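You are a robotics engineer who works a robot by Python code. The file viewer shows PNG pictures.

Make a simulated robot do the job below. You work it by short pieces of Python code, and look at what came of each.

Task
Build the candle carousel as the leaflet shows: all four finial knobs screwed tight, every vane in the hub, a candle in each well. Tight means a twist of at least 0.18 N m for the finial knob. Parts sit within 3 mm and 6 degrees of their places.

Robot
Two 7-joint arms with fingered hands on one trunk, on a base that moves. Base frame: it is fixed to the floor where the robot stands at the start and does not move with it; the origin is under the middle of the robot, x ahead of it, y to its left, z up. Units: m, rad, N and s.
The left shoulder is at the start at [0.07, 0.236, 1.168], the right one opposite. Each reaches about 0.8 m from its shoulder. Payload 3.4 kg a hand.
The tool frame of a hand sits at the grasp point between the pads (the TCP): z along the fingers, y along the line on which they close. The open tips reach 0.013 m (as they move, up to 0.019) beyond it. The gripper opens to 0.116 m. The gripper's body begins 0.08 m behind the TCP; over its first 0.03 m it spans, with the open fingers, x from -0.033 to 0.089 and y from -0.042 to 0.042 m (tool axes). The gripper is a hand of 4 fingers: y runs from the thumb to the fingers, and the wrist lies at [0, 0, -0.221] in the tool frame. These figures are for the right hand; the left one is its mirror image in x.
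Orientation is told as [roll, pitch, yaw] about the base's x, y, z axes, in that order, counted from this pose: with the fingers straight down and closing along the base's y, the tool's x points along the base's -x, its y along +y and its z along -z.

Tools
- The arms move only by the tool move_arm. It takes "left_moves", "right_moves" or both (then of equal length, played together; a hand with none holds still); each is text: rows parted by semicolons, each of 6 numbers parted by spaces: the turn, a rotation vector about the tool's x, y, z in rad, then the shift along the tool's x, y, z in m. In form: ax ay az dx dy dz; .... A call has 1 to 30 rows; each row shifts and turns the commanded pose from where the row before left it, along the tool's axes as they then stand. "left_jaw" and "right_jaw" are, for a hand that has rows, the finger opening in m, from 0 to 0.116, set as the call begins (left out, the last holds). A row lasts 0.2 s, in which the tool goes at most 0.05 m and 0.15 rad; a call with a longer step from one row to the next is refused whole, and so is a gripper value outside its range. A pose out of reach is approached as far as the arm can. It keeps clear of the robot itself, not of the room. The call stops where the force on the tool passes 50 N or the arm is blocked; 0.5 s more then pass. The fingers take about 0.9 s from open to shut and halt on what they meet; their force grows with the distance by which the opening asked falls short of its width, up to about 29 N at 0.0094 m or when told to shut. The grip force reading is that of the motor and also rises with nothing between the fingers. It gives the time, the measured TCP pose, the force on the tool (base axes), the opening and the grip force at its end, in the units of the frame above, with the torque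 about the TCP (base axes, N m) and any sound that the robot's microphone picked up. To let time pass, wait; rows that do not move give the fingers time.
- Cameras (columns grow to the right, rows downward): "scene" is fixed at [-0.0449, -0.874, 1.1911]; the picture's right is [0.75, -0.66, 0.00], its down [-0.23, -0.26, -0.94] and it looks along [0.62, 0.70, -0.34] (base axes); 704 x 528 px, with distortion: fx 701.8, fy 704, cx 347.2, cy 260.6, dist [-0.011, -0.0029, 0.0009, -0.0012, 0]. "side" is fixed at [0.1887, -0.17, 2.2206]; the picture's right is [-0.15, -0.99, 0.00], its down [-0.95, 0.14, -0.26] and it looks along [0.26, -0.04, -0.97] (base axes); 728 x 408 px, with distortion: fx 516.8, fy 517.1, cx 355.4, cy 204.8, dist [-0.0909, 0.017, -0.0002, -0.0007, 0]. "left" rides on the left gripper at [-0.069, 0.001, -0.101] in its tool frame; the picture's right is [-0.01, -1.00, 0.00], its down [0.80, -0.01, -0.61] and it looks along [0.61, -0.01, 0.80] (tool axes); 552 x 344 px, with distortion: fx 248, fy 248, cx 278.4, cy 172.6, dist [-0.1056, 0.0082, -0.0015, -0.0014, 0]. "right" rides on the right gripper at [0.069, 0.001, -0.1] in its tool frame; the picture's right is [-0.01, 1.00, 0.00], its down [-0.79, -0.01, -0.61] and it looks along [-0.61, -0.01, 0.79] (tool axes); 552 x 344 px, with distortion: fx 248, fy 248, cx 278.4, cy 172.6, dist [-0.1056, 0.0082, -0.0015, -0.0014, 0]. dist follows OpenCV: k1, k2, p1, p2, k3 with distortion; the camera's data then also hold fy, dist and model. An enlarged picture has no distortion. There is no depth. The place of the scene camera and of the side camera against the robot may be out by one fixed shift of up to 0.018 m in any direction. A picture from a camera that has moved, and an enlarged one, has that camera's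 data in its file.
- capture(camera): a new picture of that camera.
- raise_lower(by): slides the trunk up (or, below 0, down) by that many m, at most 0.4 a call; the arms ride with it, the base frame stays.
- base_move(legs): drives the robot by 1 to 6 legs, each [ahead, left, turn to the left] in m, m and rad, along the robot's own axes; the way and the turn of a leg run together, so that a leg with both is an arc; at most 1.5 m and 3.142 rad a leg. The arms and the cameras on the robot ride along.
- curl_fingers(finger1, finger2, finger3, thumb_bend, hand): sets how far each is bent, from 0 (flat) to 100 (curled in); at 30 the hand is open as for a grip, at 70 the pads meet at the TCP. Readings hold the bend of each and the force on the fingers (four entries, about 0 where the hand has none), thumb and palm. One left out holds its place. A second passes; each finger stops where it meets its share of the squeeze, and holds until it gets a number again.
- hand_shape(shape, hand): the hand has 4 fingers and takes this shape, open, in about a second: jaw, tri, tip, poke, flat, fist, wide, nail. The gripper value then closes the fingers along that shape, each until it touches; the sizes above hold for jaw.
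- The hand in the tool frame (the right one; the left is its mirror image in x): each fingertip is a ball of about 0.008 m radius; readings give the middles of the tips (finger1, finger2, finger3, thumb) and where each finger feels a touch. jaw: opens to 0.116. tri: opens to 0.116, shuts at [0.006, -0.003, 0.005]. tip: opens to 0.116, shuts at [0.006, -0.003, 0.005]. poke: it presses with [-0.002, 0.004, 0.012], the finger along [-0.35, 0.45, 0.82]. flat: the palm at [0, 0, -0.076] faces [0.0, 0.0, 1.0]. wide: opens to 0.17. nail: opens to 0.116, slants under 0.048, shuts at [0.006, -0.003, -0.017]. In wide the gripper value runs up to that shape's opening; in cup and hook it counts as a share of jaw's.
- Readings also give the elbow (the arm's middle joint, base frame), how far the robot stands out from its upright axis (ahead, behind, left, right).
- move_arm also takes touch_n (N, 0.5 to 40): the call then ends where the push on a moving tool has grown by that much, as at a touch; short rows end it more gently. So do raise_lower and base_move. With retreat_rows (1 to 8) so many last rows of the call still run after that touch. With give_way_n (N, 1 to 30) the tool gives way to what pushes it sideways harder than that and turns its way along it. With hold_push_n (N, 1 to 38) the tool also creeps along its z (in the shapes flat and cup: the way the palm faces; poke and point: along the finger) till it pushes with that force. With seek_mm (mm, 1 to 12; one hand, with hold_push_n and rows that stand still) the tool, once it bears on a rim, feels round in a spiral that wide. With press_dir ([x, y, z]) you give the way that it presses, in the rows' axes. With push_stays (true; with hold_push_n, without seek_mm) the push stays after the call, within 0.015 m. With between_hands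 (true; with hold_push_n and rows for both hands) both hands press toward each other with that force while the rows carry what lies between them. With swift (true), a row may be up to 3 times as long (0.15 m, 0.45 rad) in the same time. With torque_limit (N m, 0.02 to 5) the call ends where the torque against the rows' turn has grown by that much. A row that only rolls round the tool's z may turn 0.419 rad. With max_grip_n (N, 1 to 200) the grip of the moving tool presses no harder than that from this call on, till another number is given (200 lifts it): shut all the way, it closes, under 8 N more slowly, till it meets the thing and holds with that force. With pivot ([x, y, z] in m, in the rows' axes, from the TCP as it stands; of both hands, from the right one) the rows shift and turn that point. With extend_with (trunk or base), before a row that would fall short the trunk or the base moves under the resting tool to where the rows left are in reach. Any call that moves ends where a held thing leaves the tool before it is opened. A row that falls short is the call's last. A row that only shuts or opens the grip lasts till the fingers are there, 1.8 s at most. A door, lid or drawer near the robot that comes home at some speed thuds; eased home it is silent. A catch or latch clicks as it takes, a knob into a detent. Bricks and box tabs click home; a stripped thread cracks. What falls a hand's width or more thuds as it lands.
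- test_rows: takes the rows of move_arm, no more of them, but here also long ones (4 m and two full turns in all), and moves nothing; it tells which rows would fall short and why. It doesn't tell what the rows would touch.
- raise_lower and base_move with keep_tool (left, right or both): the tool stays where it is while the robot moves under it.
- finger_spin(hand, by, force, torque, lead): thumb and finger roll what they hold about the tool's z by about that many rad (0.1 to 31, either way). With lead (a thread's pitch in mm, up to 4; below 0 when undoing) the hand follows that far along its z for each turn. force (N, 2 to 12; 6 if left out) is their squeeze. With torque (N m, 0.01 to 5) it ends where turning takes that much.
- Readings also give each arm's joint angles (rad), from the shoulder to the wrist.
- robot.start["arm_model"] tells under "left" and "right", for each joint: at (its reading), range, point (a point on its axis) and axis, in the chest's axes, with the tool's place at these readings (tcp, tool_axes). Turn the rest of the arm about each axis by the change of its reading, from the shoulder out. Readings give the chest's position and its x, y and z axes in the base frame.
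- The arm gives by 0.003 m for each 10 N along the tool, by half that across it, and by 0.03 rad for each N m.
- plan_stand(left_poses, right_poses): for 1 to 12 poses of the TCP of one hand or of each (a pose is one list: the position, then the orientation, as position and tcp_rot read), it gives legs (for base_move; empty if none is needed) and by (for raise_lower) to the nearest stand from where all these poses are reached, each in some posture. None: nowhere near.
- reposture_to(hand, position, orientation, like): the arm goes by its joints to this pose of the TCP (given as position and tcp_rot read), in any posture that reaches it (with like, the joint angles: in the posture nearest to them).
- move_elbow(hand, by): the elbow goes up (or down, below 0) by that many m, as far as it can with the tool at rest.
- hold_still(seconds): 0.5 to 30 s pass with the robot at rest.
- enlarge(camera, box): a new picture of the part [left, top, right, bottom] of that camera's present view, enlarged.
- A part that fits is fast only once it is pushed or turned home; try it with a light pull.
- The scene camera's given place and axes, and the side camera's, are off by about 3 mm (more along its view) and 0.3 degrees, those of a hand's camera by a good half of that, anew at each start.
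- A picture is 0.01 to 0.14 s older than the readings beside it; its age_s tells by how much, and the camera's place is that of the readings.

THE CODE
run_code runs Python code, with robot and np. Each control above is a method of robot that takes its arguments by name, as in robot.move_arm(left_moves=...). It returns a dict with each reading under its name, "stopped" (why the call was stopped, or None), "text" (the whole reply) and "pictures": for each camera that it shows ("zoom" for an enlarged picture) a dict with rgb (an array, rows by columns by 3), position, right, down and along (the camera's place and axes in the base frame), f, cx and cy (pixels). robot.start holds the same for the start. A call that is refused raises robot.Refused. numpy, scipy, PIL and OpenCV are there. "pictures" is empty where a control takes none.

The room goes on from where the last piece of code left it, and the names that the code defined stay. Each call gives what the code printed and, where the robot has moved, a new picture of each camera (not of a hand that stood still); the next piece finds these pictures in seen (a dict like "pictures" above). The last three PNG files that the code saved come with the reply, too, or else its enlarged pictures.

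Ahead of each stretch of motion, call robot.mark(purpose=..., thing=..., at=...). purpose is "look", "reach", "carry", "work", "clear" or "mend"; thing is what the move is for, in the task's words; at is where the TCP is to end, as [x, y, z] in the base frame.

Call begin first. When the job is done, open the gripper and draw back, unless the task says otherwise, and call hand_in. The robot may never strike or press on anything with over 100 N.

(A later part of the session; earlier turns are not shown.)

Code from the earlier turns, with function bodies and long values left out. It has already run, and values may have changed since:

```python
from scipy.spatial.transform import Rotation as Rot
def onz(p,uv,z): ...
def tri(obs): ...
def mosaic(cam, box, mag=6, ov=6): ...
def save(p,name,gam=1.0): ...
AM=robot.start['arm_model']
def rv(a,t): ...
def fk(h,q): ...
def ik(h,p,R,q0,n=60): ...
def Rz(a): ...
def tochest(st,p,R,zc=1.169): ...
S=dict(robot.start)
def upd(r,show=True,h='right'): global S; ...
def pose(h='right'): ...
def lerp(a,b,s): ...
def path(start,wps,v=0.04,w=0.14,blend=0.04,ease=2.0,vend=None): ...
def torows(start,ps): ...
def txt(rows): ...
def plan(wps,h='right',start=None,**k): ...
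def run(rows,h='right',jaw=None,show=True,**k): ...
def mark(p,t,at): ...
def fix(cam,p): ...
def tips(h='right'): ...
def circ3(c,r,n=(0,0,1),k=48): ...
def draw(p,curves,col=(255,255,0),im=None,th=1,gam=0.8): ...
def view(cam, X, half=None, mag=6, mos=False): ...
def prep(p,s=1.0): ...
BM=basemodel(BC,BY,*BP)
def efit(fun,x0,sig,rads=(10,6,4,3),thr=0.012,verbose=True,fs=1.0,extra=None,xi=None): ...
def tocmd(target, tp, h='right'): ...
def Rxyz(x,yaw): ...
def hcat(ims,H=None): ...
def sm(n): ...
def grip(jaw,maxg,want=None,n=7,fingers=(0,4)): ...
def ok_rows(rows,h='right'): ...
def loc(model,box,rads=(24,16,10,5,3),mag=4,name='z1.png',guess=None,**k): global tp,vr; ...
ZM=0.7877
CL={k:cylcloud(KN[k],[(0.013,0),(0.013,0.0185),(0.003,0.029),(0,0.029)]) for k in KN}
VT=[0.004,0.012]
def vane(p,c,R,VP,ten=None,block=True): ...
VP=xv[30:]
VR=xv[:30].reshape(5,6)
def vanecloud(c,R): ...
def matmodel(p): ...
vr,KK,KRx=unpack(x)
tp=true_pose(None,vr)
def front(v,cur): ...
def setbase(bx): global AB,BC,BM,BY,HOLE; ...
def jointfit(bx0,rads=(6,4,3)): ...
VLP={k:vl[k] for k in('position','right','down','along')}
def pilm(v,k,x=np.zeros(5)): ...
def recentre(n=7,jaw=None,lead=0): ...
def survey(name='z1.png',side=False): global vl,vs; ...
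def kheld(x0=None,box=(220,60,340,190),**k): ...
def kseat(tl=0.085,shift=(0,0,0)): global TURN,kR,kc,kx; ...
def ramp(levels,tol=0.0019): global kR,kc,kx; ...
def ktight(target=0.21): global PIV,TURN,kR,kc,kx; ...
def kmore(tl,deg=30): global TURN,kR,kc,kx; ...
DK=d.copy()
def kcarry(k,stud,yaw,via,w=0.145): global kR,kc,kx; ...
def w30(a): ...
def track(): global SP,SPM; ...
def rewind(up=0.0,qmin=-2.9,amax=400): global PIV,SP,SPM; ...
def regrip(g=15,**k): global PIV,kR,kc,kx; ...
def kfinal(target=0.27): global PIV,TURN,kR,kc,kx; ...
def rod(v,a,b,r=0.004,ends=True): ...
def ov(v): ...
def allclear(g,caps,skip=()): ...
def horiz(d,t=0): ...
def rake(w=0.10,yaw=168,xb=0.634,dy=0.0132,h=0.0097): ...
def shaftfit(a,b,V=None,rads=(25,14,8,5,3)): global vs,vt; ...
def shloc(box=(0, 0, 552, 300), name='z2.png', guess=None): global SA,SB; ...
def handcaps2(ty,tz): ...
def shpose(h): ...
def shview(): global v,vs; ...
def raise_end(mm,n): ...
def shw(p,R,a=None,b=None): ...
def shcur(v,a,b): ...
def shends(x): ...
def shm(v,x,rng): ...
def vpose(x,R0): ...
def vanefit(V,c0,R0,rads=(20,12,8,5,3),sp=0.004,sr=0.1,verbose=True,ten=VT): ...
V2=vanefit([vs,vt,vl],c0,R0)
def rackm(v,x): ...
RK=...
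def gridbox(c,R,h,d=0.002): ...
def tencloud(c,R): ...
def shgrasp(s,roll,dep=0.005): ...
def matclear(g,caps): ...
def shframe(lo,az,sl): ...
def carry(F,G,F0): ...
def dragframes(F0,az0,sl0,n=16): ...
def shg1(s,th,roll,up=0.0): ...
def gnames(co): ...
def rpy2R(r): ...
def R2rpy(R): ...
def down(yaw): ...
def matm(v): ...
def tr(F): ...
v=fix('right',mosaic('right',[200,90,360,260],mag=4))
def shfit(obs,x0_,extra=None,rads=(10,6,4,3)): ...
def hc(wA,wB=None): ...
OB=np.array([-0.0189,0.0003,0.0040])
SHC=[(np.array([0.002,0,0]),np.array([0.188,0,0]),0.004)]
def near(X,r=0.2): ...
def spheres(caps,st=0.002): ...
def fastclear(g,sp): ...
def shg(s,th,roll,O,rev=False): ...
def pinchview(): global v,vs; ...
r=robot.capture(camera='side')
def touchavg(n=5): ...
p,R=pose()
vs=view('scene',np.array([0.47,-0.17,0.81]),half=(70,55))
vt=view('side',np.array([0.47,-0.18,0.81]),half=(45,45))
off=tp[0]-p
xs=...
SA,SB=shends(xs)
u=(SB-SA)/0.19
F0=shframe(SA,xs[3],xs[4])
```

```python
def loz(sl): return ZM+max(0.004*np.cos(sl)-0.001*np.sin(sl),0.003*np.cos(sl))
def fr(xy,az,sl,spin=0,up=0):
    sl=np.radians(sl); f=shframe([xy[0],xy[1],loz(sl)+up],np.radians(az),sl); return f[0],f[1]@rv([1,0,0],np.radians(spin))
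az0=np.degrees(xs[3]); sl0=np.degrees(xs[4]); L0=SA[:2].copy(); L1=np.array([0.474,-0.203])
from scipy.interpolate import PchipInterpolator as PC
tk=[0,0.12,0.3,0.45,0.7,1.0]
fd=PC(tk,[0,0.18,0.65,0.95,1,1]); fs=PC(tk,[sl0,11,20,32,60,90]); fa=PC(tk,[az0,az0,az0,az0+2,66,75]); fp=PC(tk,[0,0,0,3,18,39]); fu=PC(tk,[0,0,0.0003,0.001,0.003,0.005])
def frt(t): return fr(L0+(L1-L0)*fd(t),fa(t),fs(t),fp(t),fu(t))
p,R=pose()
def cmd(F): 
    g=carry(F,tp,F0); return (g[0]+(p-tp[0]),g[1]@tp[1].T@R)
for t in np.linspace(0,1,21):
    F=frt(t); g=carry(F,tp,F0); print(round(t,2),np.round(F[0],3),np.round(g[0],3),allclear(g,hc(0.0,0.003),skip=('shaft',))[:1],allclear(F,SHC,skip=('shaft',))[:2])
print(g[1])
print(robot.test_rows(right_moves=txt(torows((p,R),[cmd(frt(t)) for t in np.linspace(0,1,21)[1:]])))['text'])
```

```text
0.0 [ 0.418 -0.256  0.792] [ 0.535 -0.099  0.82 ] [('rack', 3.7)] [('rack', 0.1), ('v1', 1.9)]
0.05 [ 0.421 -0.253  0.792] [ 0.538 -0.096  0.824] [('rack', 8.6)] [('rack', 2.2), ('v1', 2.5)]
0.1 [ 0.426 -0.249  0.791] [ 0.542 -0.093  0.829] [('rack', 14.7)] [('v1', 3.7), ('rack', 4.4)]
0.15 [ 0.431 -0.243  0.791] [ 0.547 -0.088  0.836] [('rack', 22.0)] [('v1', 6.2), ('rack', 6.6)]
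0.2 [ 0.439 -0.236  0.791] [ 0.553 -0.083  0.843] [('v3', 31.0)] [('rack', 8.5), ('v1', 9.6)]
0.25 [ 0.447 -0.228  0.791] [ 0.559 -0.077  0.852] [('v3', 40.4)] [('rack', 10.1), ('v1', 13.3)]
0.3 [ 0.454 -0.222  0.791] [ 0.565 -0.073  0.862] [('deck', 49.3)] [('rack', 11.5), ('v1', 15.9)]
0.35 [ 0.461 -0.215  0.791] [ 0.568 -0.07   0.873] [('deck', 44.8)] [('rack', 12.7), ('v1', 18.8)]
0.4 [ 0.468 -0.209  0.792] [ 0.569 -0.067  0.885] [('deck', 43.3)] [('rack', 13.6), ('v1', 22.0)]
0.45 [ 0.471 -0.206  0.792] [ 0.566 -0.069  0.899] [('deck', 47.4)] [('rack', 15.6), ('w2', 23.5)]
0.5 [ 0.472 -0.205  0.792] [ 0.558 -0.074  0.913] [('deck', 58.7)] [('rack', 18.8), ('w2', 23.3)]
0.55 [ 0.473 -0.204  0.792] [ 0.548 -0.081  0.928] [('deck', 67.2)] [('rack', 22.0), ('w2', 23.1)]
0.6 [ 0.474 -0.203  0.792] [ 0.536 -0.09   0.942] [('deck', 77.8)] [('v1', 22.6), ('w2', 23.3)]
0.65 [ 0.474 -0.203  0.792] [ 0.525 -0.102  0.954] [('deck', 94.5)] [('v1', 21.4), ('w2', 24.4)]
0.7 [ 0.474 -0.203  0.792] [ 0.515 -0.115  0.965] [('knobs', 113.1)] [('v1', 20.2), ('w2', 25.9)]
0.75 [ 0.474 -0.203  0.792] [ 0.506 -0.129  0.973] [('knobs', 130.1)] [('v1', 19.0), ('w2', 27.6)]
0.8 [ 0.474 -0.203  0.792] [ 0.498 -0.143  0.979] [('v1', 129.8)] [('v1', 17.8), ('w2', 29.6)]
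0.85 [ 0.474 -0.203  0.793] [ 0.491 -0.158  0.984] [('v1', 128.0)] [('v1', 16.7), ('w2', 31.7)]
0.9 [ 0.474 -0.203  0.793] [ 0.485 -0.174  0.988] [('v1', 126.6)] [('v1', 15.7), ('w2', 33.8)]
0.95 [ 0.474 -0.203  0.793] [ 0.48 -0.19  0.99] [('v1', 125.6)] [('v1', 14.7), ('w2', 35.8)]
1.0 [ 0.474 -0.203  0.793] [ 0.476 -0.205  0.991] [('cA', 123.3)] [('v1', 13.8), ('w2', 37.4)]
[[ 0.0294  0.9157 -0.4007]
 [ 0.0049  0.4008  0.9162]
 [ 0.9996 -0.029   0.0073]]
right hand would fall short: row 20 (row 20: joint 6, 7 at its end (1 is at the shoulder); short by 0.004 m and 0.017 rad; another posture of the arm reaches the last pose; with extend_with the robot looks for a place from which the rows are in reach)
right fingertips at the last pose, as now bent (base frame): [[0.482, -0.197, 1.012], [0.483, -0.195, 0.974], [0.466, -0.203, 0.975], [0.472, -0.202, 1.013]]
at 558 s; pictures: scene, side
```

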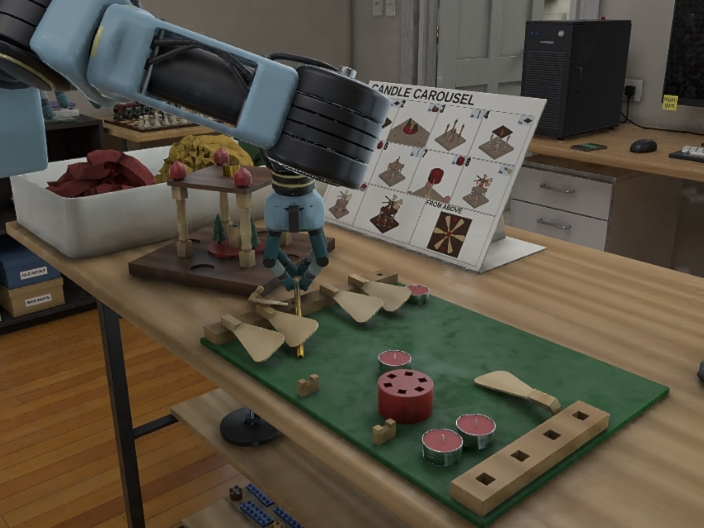

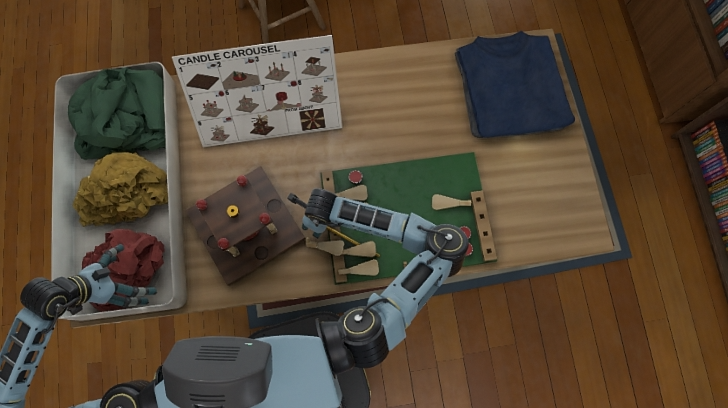

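```python
for spin in (25,15,5,-5):
    fp=PC(tk,[0,0,0,spin*0.08,spin*0.46,spin])
    ps=[cmd(frt(t)) for t in np.linspace(0,1,15)[1:]]; e=ps[-1]
    for hd in (114,100):
        Rh=Rz(np.radians(hd-75-spin))@e[1]
        hv=(np.r_[DK[:2],e[0][2]+0.185]+Rz(np.radians(hd-75-spin))@np.r_[e[0][:2]-L1,0],Rh)
        ps2=path(e,[(e[0]+[0.01,0.02,0.1],e[1],0.05),(hv[0]+[-0.02,-0.12,0.005],Rh,0.05),hv],v=0.06,w=0.2,ease=0)
        low=(hv[0]-[0,0,0.17],Rh)
        print(spin,hd,len(ps2),robot.test_rows(right_moves=txt(torows((p,R),ps+ps2+[low])))['text'][:160].split('\n')[0])
```

```text
25 114 7 every row is in reach
25 100 7 every row is in reach
15 114 7 every row is in reach
15 100 7 every row is in reach
5 114 7 every row is in reach
5 100 7 every row is in reach
-5 114 8 every row is in reach
-5 100 7 every row is in reach
at 558 s; pictures: scene, side
```

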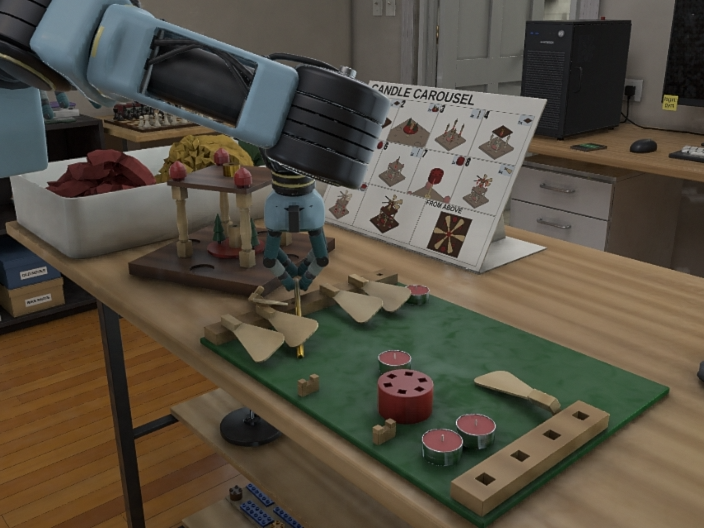

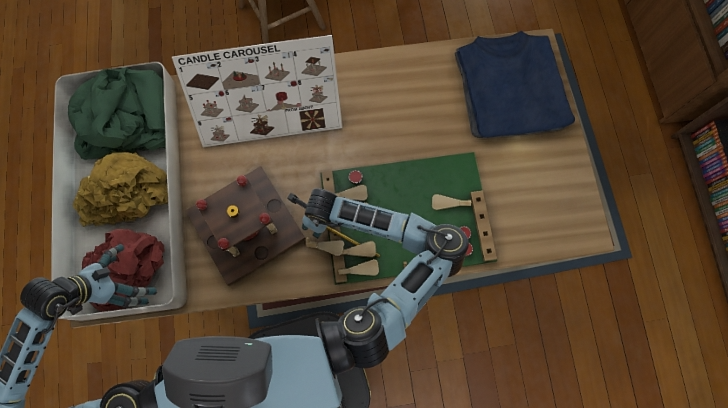

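```python
spin=10; fp=PC(tk,[0,0,0,spin*0.08,spin*0.46,spin])
P_,R_,TP_=p.copy(),R.copy(),(tp[0].copy(),tp[1].copy())
def cmd(F): 
    g=carry(F,TP_,F0); return (g[0]+(P_-TP_[0]),g[1]@TP_[1].T@R_)
ts=0.33*np.array(sm(13)); ps=[cmd(frt(t)) for t in ts]
mark('mend','shaft',ps[-1][0])
run(torows(pose(),ps),max_grip_n=11); T=touchavg(3)
pinchview()
```

```text
t 561.2 stop: None | p [0.5684, -0.0706, 0.8696] rpy [  -0.6   21.9 -128.3] F [0.9, 0.7, -0.1] M [0.01, 0.02, 0.0] w 0.0001 g 11.4
   >> right joints allow a turn about the tool's z of: [5.236, -1.571]
touch mm [[nan, nan, nan], [-19.2, 4.03, 3.6], [-19.63, -4.0, 4.17], [nan, nan, nan]] sd 0.26
tips [[19.5, 7.2, 4.0], [-18.7, 9.1, 5.0], [-19.1, -9.2, 5.4], [19.6, -4.2, 4.2]] [0.1, 11.4, 11.3, 0.1, 0.0, 0.0]
at 563 s; pictures: scene, right, side, z1.png
```

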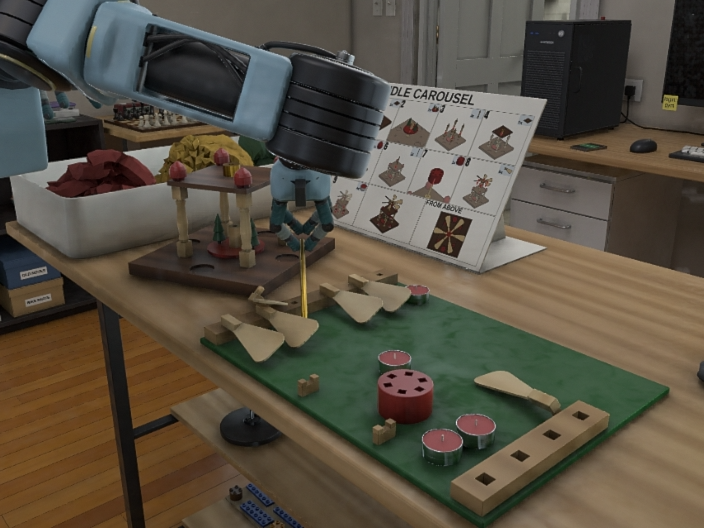

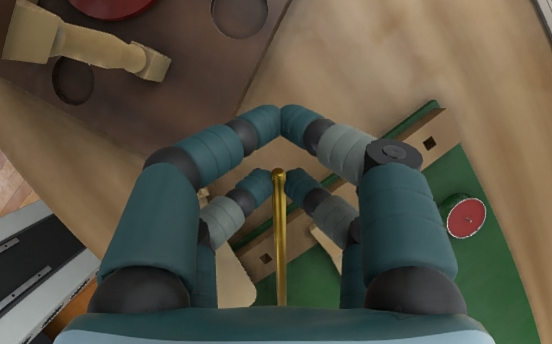

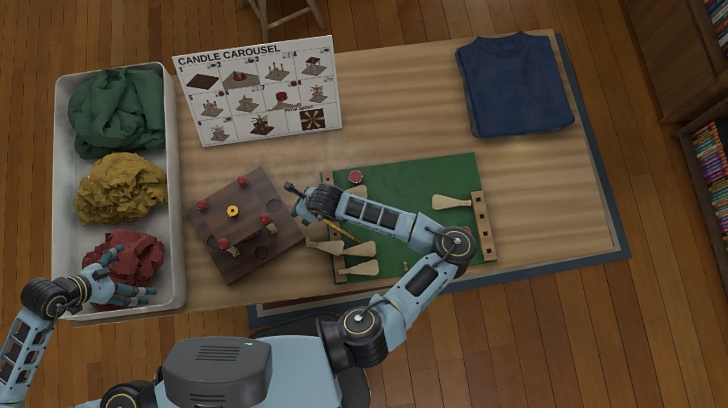

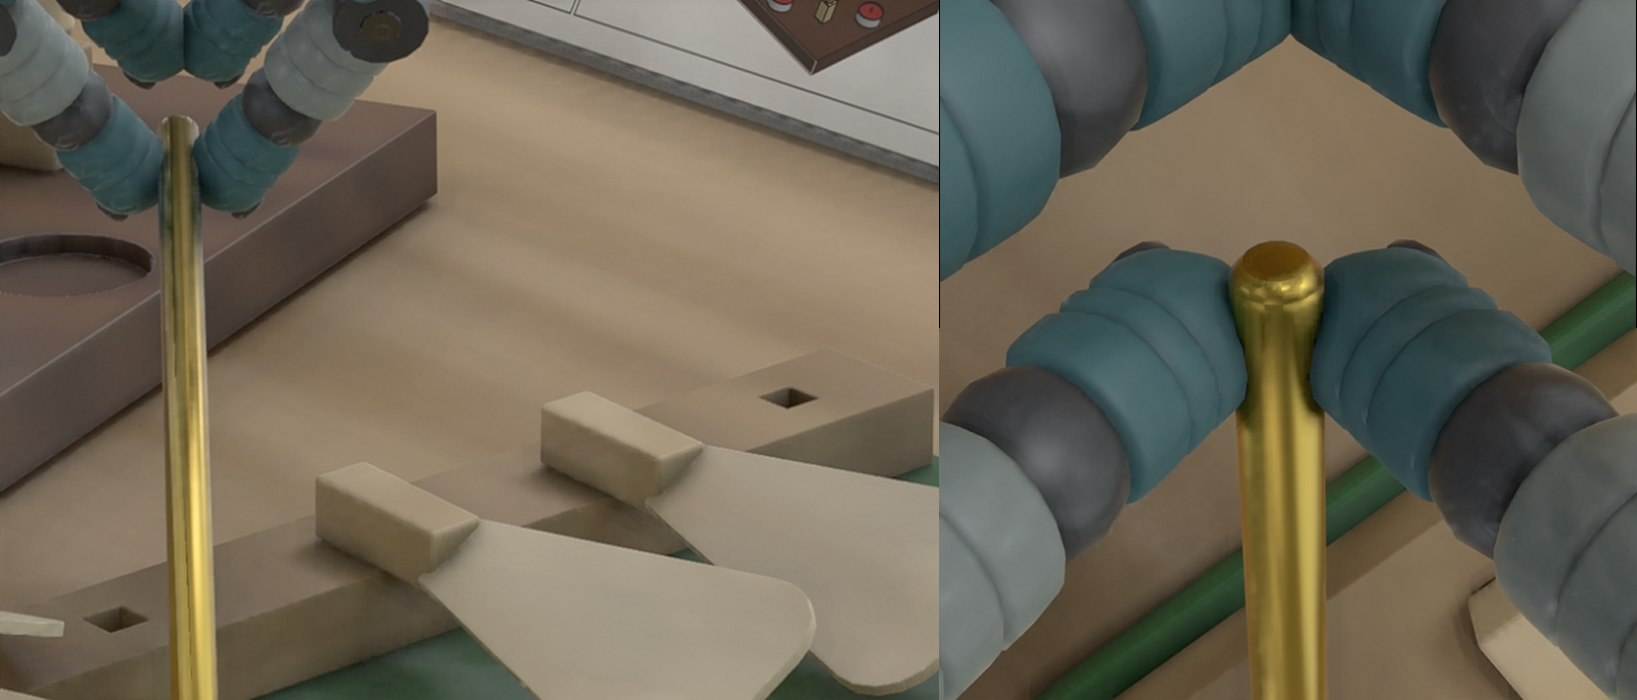

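```python
p,R=pose(); e=cmd(frt(0.33)); print('landing error',1000*(p-e[0]))
ts=0.33+0.67*np.array(sm(24)); ps=[cmd(frt(t)) for t in ts]
rows=torows(e,ps); print(np.abs(np.array(rows)).max(0))
if ok_rows(rows):
    mark('mend','shaft',ps[-1][0])
    run(rows); T=touchavg(3); print(S['right_mean force'],S['right_joint angles'])
    p,R=pose()
    vs=view('scene',np.r_[L1,0.89],half=(50,110),mag=5); prep(vs); v=fix('right',mosaic('right',[225,130,335,240],mag=6))
    save(hcat([(255*(q['rgb']/255.)**0.7).astype(np.uint8) for q in(vs,v)],700),'z1.png')
```

```text
landing error [ 1.5989  0.4085 -1.1495]
[0.0452 0.0865 0.0288 0.0034 0.0051 0.0172]
t 567.9 stop: None | p [0.4769, -0.2032, 0.9913] rpy [-92.9  88.1 172. ] F [0.1, 0.0, -0.5] M [0.01, -0.02, 0.0] w 0.0001 g 10.5
   >> right joints allow a turn about the tool's z of: [6.283, 0.0]
no touch
[0.36, 0.72, -0.09] [2.642, 2.454, -2.543, 1.826, -0.744, 1.6, -3.014]
at 568 s; pictures: scene, right, side, z1.png
```

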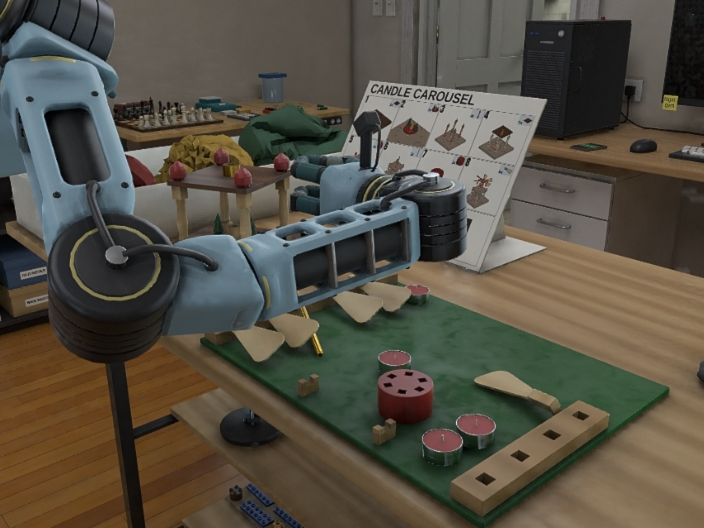

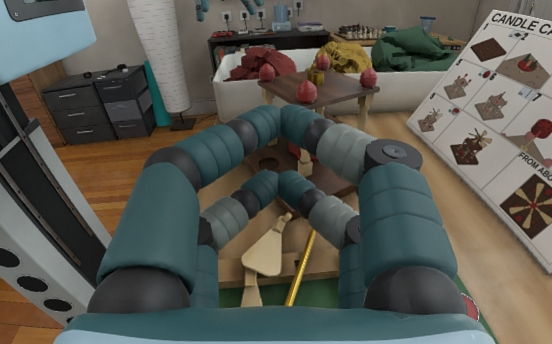

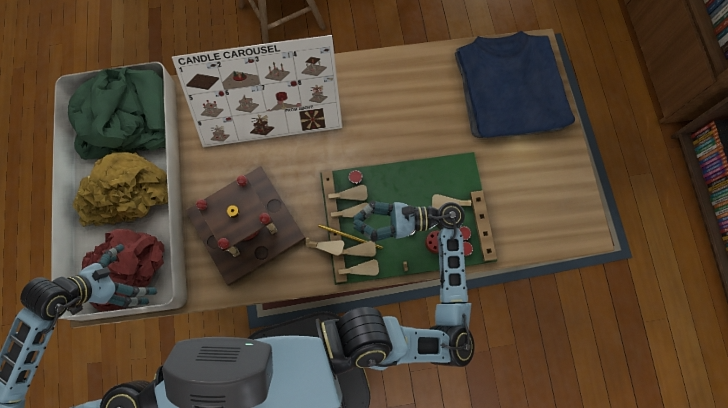

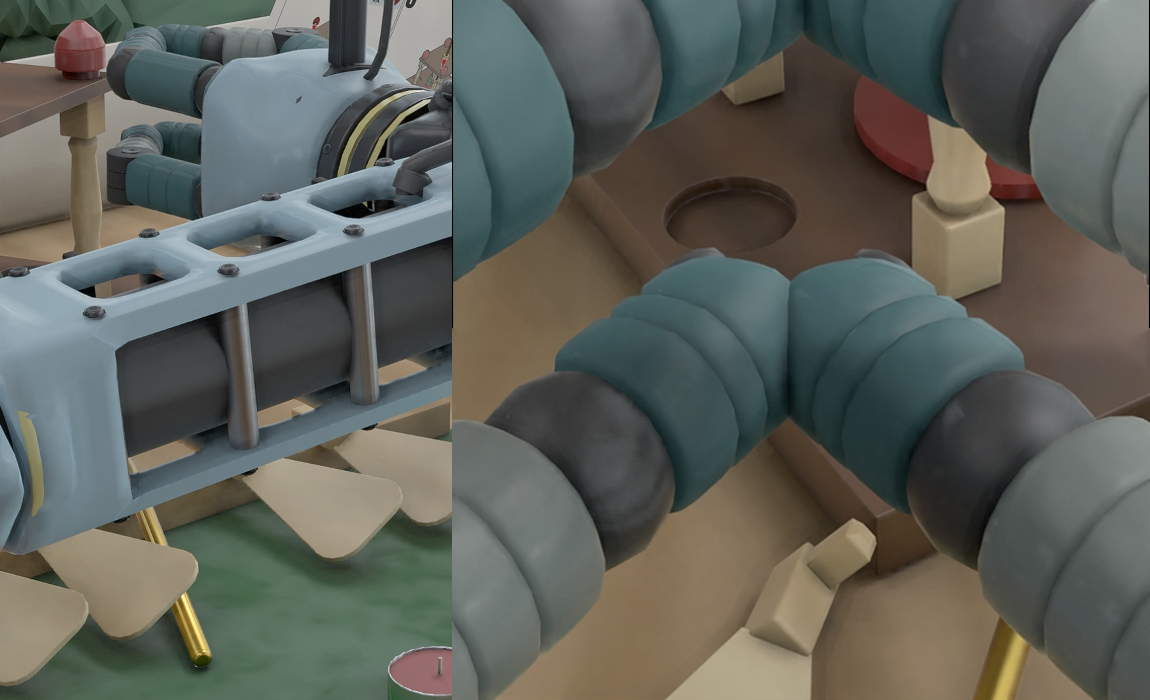

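```python
print(S['right_elbow'],S['right_fingertips'])
X=np.array([0.48,-0.17,0.80])
vt=view('side',X,half=(60,55)); prep(vt)
vl=view('left',X,half=(70,70)); vl['blur']=1.5; vl.update(VLP); prep(vl,1.5)
vs=view('scene',np.array([0.45,-0.22,0.80]),half=(70,45)); prep(vs)
save(hcat([draw(q,front(q,matm(q)),gam=0.7) for q in (vt,vl)],800),'z1.png'); print(vt['rgb'].shape,vl['rgb'].shape,vs['rgb'].shape)
save(draw(vs,matm(vs),gam=0.7),'z2.png')
```

```text
[0.1576, -0.3688, 0.9833] [[0.0195, 0.0072, 0.004], [-0.0189, 0.0051, 0.0042], [-0.0187, -0.0051, 0.004], [0.0196, -0.0042, 0.0042]]
(662, 741, 3) (899, 900, 3) (538, 846, 3)
at 568 s; pictures: z1.png, z2.png
```

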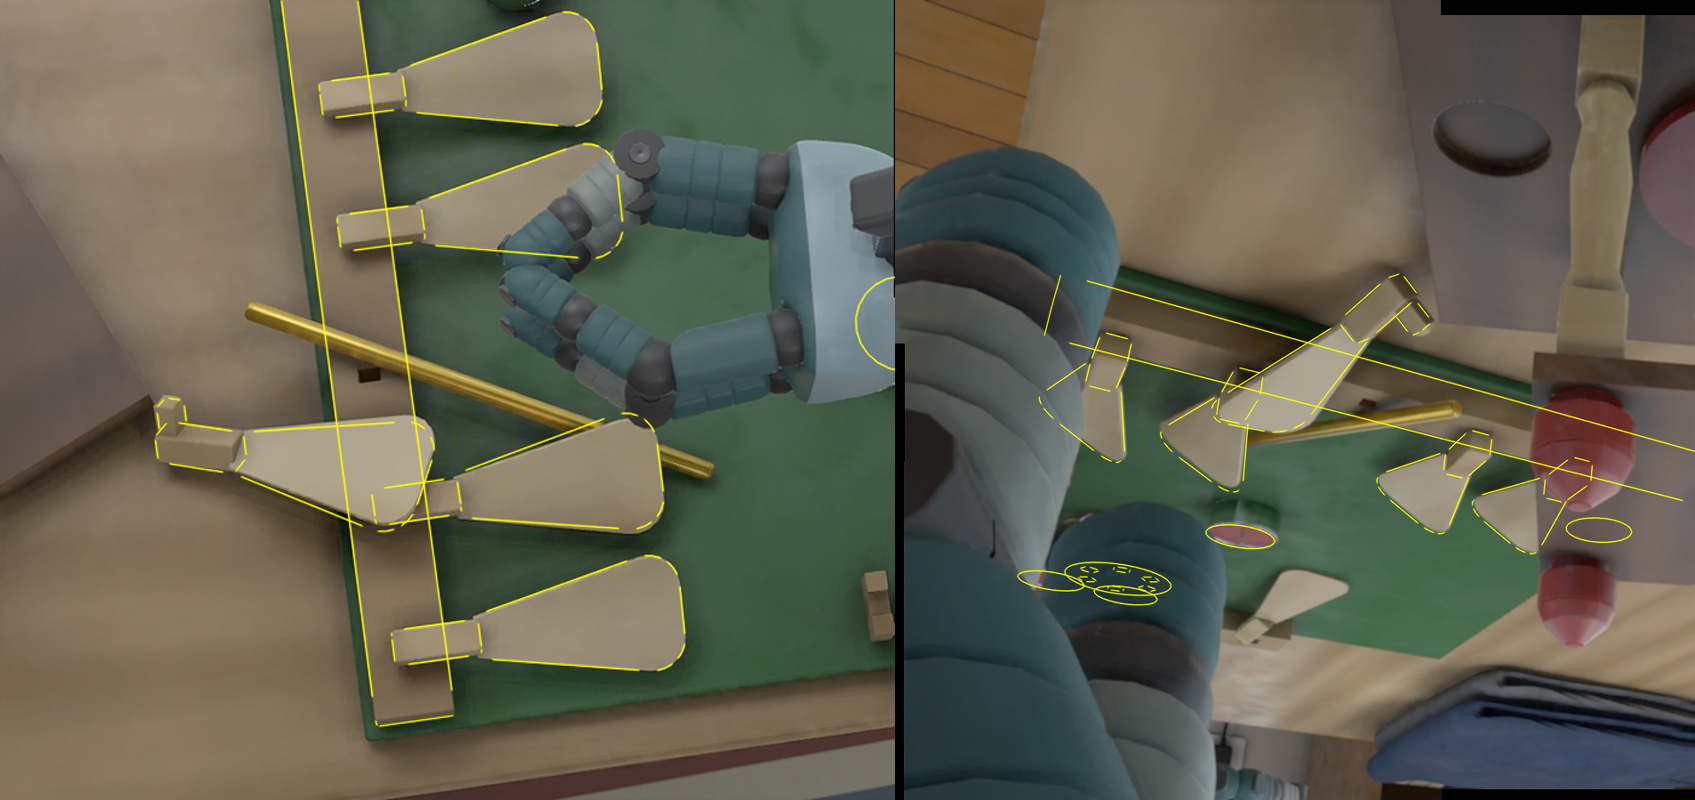

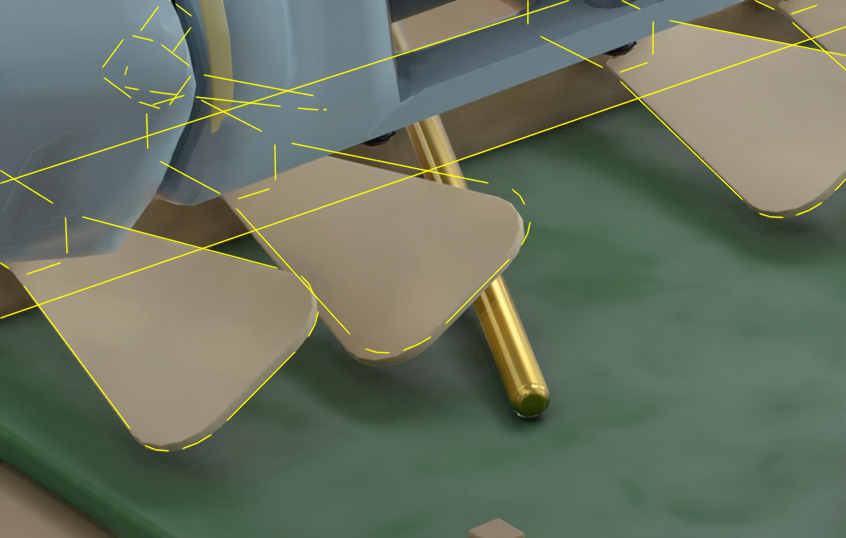

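```python
k=662/800; kl=899/800
e1,r=tri([(vt,(248*k,311*k)),(vl,((1459-895)*kl,408*kl))]); e0=np.ravel(onz(vs,(532,402),ZM+0.004)); print(e0,e1,r,np.linalg.norm(e1-e0))
uu=(e1-e0)/np.linalg.norm(e1-e0); x0_=np.r_[e0+uu*0.19,np.arctan2(uu[1],uu[0]),np.arcsin(uu[2])]
def onrack(x):
    a,b=shends(x); uu=(b-a)/0.19; return [(a[2]-ZM-0.0038)/0.0002,(a[2]+uu[2]*(-0.1578-a[1])/uu[1]-RK[2]-0.00405)/0.0002]
xs=shfit([(vs,[(0.003,0.04),(0.09,0.11)],[]),(vt,[(0.002,0.018),(0.06,0.187)],[0,1])],x0_,extra=onrack)
def setsh(xs):
    global SA,SB,u,F0
    SA,SB=shends(xs); u=(SB-SA)/0.19; F0=shframe(SA,xs[3],xs[4]); print(SA,SB,np.degrees(xs[3:]),'edge at s',round((-0.1578-SA[1])/u[1],4))
    CL['shaft']=np.vstack([circ3(SA+u*s,0.004,u,k=8) for s in np.linspace(0,0.19,64)])
setsh(xs)
x=efit(lambda x:[(v,vane(v,x[:3],Rxyz(x[3:],-90.4),VP)) for v in(vs,vt)],VR[1],[0.0005]*3+[0.03]*3,rads=(10,6,4,3),verbose=False); print(np.round(1000*(x-VR[1])[:3],1),np.round(np.degrees((x-VR[1])[3:]),1)); VR[1]=x; CL['v1']=vanecloud(VR[1,:3],Rxyz(VR[1,3:],-90.4))
V2n=vanefit([vt,vl],*V2,rads=(10,6,4,3),sp=0.001,sr=0.04); print(1000*(V2n[0]-V2[0]),np.degrees(Rot.from_matrix(V2n[1]@V2[1].T).as_rotvec())); V2=V2n; CL['w2']=np.vstack([vanecloud(*V2),tencloud(*V2)])
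ST=S['robot x, y, heading']; ST=[S['chest position'][0],S['chest position'][1],ST[2]]
def selfmotion(p,R,zc=1.169,h='right',n=120,seed=0):
    rng=np.random.default_rng(seed); lo,hi=np.array(AM[h]['range']).T; out=[]; pc,Rc=tochest(ST,p,R,zc)
    for i in range(n):
        q,e=ik(h,pc,Rc,lo+(hi-lo)*rng.random(7),n=80)
        if e<1e-3: out.append(np.r_[q,Rz(ST[2])@fk(h,q)[2][3]+[ST[0],ST[1],zc]])
    return np.array(out)
for hd in (70,90,110):
    for z in (0.98,1.14):
        o=selfmotion(np.r_[DK[:2],z],horiz(hd),n=60); 
        for nm,m in (('q6>0,q7<0',(o[:,5]>0)&(o[:,6]<0)),('q6>0,q7>0',(o[:,5]>0)&(o[:,6]>0)),('q6<0',o[:,5]<0)):
            if m.any(): oo=o[m]; j=oo[:,9].argmax(); print(hd,z,nm,m.sum(),'elbow z',np.round([oo[:,9].min(),oo[:,9].max()],3),'top',np.round(oo[j],2))
```

```text
[ 0.4389 -0.2681  0.7917] [ 0.5244 -0.1     0.8146] [0.0011 0.0011] 0.18999684735741829
fit n 108 med|r| 0.39 inl 0.92 x [ 0.5241 -0.0998  0.8157  1.1014  0.1273] sd [0.0002 0.0002 0.0003 0.0013 0.0022]
[ 0.4389 -0.2679  0.7915] [ 0.5241 -0.0998  0.8157] [63.1057  7.2935] edge at s 0.1244
[ 0.1 -0.1 -0.1] [ 1.3 -1.7 -1.1]
fit n 183 med|r| 0.47 inl 0.87 x [ 0.4864 -0.0642  0.7922 -0.0006 -0.0117  0.0304] sd [0.0001 0.0001 0.0002 0.0044 0.0081 0.0035]
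[ 0.4135  0.3105 -0.4864] [-0.0371 -0.6714  1.7404]
70 0.98 q6>0,q7<0 10 elbow z [0.903 0.977] top [ 0.25  0.79 -0.71  2.04 -1.11  0.26 -2.83  0.3  -0.34  0.98]
70 0.98 q6>0,q7>0 9 elbow z [1.007 1.175] top [ 1.7   0.82 -2.38  2.04  1.61  0.7   1.32  0.43 -0.33  1.18]
70 0.98 q6<0 25 elbow z [0.895 1.182] top [ 1.73  0.8  -2.42  2.04 -1.51 -0.73 -1.82  0.43 -0.32  1.18]
code13:15: RuntimeWarning: divide by zero encountered in scalar divide
  dq*=min(1,0.3/np.abs(dq).max()); q=np.clip(q+dq,lo+0.05,hi-0.05)
70 1.14 q6>0,q7<0 18 elbow z [0.912 1.135] top [ 1.29  1.13 -1.38  2.27 -2.81  0.06 -0.46  0.37 -0.38  1.14]
70 1.14 q6>0,q7>0 8 elbow z [1.148 1.226] top [-1.1   2.09  0.96  2.27  1.86  0.3   1.35  0.38 -0.37  1.23]
70 1.14 q6<0 23 elbow z [0.911 1.226] top [-1.1   2.09  0.96  2.27 -1.28 -0.3  -1.8   0.38 -0.37  1.23]
90 0.98 q6>0,q7<0 11 elbow z [0.906 0.958] top [ 0.34  0.61 -0.56  1.76 -1.    0.86 -2.95  0.32 -0.3   0.96]
90 0.98 q6>0,q7>0 6 elbow z [1.029 1.186] top [ 1.74  0.72 -2.42  1.76  0.97  0.85  2.    0.44 -0.3   1.19]
90 0.98 q6<0 23 elbow z [0.905 1.182] top [ 1.72  0.73 -2.39  1.76 -2.2  -0.83 -1.12  0.44 -0.31  1.18]
90 1.14 q6>0,q7<0 12 elbow z [0.937 1.117] top [ 1.19  1.02 -1.22  1.97 -0.34  0.52 -2.95  0.39 -0.36  1.12]
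90 1.14 q6>0,q7>0 8 elbow z [1.168 1.295] top [-0.83  2.4   0.57  1.97  1.07  0.79  2.28  0.4  -0.32  1.29]
90 1.14 q6<0 23 elbow z [0.934 1.273] top [-0.92  2.31  0.69  1.97 -2.2  -0.71 -0.79  0.4  -0.33  1.27]
110 0.98 q6>0,q7<0 10 elbow z [0.934 0.949] top [ 0.49  0.29 -0.36  1.38 -1.17  1.49 -2.95  0.36 -0.22  0.95]
110 0.98 q6>0,q7>0 6 elbow z [1.044 1.177] top [ 1.68  0.52 -2.41  1.38  0.66  1.22  2.35  0.46 -0.25  1.18]
110 0.98 q6<0 22 elbow z [0.934 1.18 ] top [ 1.7   0.51 -2.44  1.38 -2.46 -1.23 -0.81  0.46 -0.25  1.18]
110 1.14 q6>0,q7<0 13 elbow z [0.971 1.098] top [ 1.17  0.78 -1.12  1.59 -0.38  1.05 -2.95  0.43 -0.31  1.1 ]
110 1.14 q6>0,q7>0 9 elbow z [1.187 1.275] top [ 2.12  0.6  -2.46  1.59  0.74  1.18  2.59  0.43 -0.28  1.28]
110 1.14 q6<0 23 elbow z [0.971 1.269] top [-1.04  2.52  0.72  1.6  -2.45 -1.16 -0.53  0.43 -0.28  1.27]
at 568 s; pictures: none, as the robot has not moved
```

```python
n_=-F0[1][:,2]
G1=shg(0.179,0,0,OB); print(allclear(G1,hc(0.015),skip=('shaft',)))
hov=(G1[0]+n_*0.022+[0,0,0.0025],G1[1])
p,R=pose()
mid=(np.array([0.53,-0.13,0.93]),lerp((p,R),hov,0.8)[1],0.05)
ps=path((p,R),[mid,hov],v=0.04,w=0.13); rows=torows((p,R),ps); print(len(rows))
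print(min(allclear(q,hc(0.015))[0][1] for q in ps))
print(robot.test_rows(right_moves=txt(rows))['text'])
for q in ps[::2]: print(np.round(q[0],3),np.round(q[0]-0.221*q[1][:,2],3),round(np.linalg.norm(q[0]-0.221*q[1][:,2]-[0.2,-0.173,1.167]),3))
```

```text
[('rack', 6.6), ('v3', 10.6), ('base', 16.7)]
14
15.3
every row is in reach
right fingertips at the last pose, as now bent (base frame): [[0.54, -0.082, 0.846], [0.521, -0.115, 0.842], [0.512, -0.11, 0.841], [0.53, -0.077, 0.846]]
[ 0.478 -0.201  0.99 ] [ 0.457 -0.421  0.998] 0.395
[ 0.488 -0.188  0.979] [ 0.459 -0.401  1.031] 0.371
[ 0.499 -0.173  0.966] [ 0.465 -0.366  1.068] 0.343
[ 0.51  -0.157  0.953] [ 0.476 -0.32   1.099] 0.32
[ 0.52  -0.141  0.936] [ 0.489 -0.264  1.117] 0.307
[ 0.527 -0.122  0.908] [ 0.504 -0.198  1.114] 0.309
[ 0.526 -0.1    0.857] [ 0.512 -0.134  1.075] 0.328
at 568 s; pictures: scene, side
```

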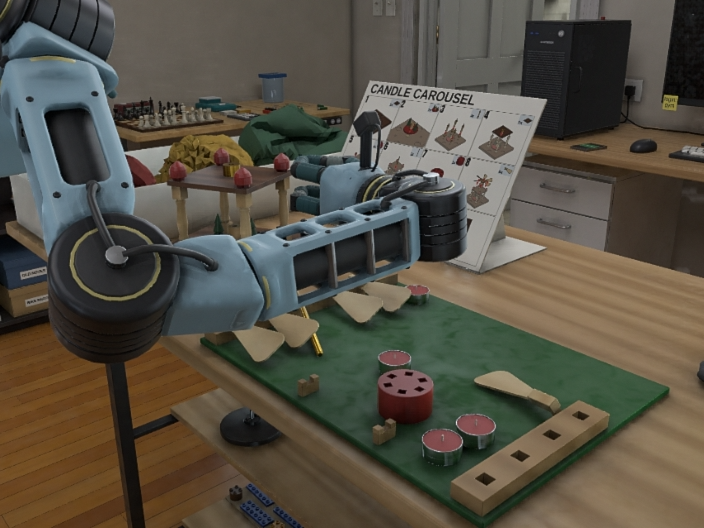

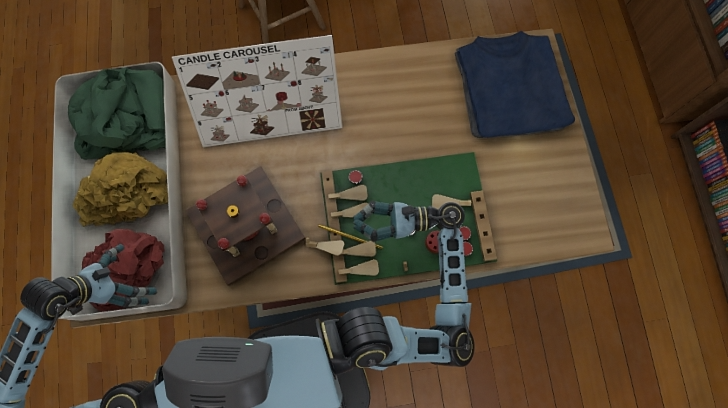

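```python
mark('mend','shaft',hov[0])
rows=plan([mid,(hov[0]+n_*0.02,hov[1],0.015),hov],v=0.035,w=0.12); print(len(rows))
run(rows,jaw=0.016); tips(); print(S['right_joint angles'],S['right_elbow'])
def basem_(v): return front(v,BM)
def matm(v): return front(v,matmodel(v)+rackm(v,RK)+vane(v,*V2,VP,VT))
def here(box=(30,0,540,310),rads=(16,10,6,4,3),extra=lambda v:[]):
    global off
    p,R=pose(); loc(lambda v:matm(v)+extra(v),box,rads=rads,mag=3,name=None,guess=(p+off,R)); off=tp[0]-p
off=np.array([-0.0005,0,-0.0022]); here(rads=(22,14,8,5,3))
print('B rel shaft (along,lat,down)',np.round(1000*(tp[0]+tp[1]@OB-F0[0])@F0[1],1))
save(draw(vr,matm(vr)+basem_(vr)+shcur(vr,SA+u*0.1,SB)),'z1.png')
```

```text
15
t 572.0 stop: None | p [0.5253, -0.0959, 0.8478] rpy [  -0.1    7.6 -116.7] F [0.4, -0.4, -0.4] M [0.01, -0.01, 0.02] w 0.0156 g 0.0
   >> right joints allow a turn about the tool's z of: [4.363, -1.571]
tips tool [[0.0195, 0.0156, 0.0048], [-0.0188, 0.0153, 0.0038], [-0.0189, -0.0164, 0.0053], [0.0184, -0.0155, 0.0052]] forces [0.0, 0.0, 0.1, 0.1, 0.1, 0.0]
[1.796, 1.052, -2.185, 2.142, -1.728, 1.028, -1.436] [0.3908, -0.3757, 1.1934]
fit n 347 med|r| 0.46 inl 0.82 x [-0.0019 -0.0004 -0.0006 -0.004  -0.0065  0.0005] sd [0.0002 0.0002 0.0002 0.0011 0.0006 0.0004]
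true-read [-1.655  -0.8016 -2.7974]
B rel shaft (along,lat,down) [177.4  -1.4 -24.7]
at 572 s; pictures: scene, right, side, z1.png
```

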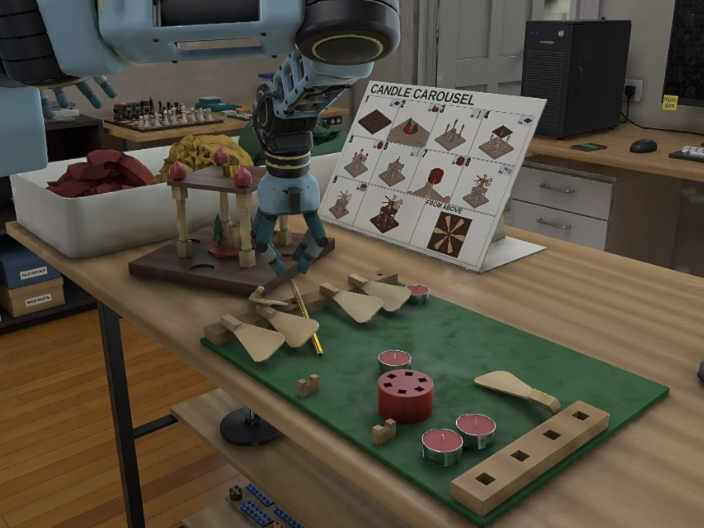

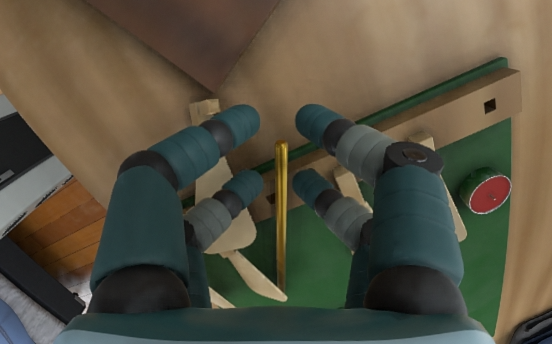

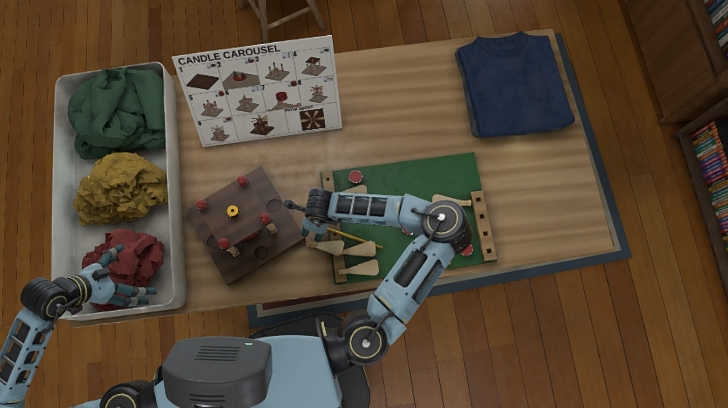

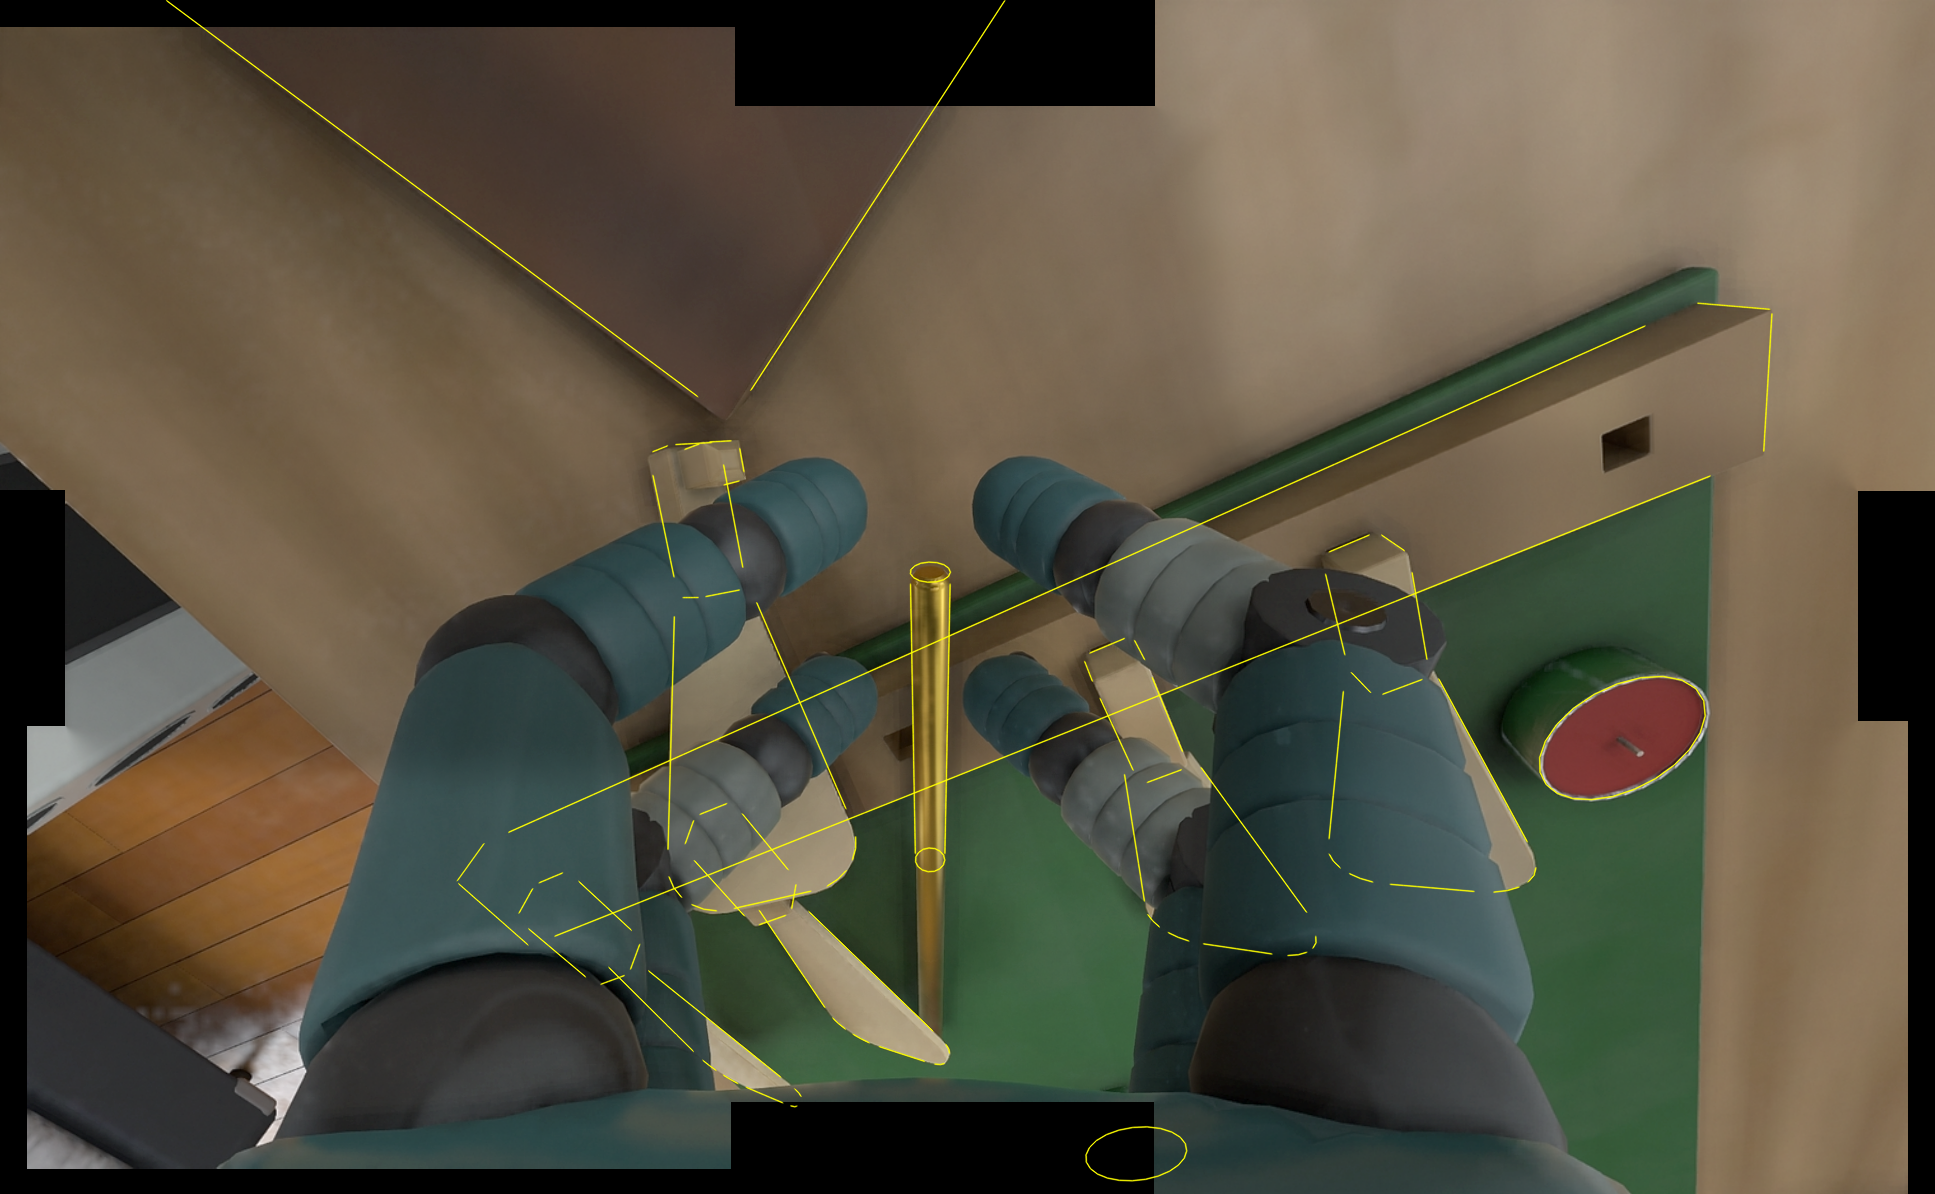

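```python
g=tocmd(G1,tp)
run(plan([(g[0]+n_*0.012,g[1],0.005),g],v=0.009,w=0.1,ease=1.5)); here(rads=(10,6,4,3))
d=(tp[0]+tp[1]@OB-F0[0])@F0[1]; print('B rel shaft (along,lat,down)',np.round(1000*d,1))
if abs(d[2])<0.0012 and abs(d[1])<0.003:
    grip(0.0,8,want=4.5,fingers=(1,2),n=5); T=touchavg(3)
pinchview()
```

```text
t 573.4 stop: None | p [0.5284, -0.0923, 0.8233] rpy [  -0.1    7.1 -116.7] F [0.1, -0.5, 0.0] M [0.02, 0.01, 0.0] w 0.0156 g 0.0
   >> right joints allow a turn about the tool's z of: [4.363, -1.571]
fit n 274 med|r| 0.56 inl 0.76 x [ 0.0011 -0.      0.0002 -0.0008 -0.0021 -0.0003] sd [0.0001 0.0002 0.0001 0.0012 0.0005 0.0005]
true-read [-0.3076 -0.8897 -2.6178]
B rel shaft (along,lat,down) [179.3   0.9  -0.1]
t 575.2 stop: None | p [0.5281, -0.0922, 0.8231] rpy [  -0.2    7.1 -116.7] F [-0.1, -0.3, -0.8] M [-0.02, 0.03, 0.03] w 0.0006 g 7.9
   >> right joints allow a turn about the tool's z of: [4.363, -1.571]
tips tool [[0.0186, 0.0063, 0.0039], [-0.0188, 0.0103, 0.0054], [-0.0192, -0.0087, 0.0048], [0.0191, -0.0048, 0.0036]] forces [0.0, 7.9, 7.8, 0.0, 0.0, 0.0]
touch mm [[nan, nan, nan], [-18.83, 4.03, 5.1], [-19.07, -3.37, 4.97], [nan, nan, nan]] sd 0.21
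tips [[18.6, 6.3, 3.9], [-18.8, 10.3, 5.4], [-19.2, -8.7, 4.8], [19.1, -4.8, 3.6]] [0.1, 7.9, 7.9, 0.0, 0.0, 0.0]
at 577 s; pictures: scene, right, side, z1.png
```

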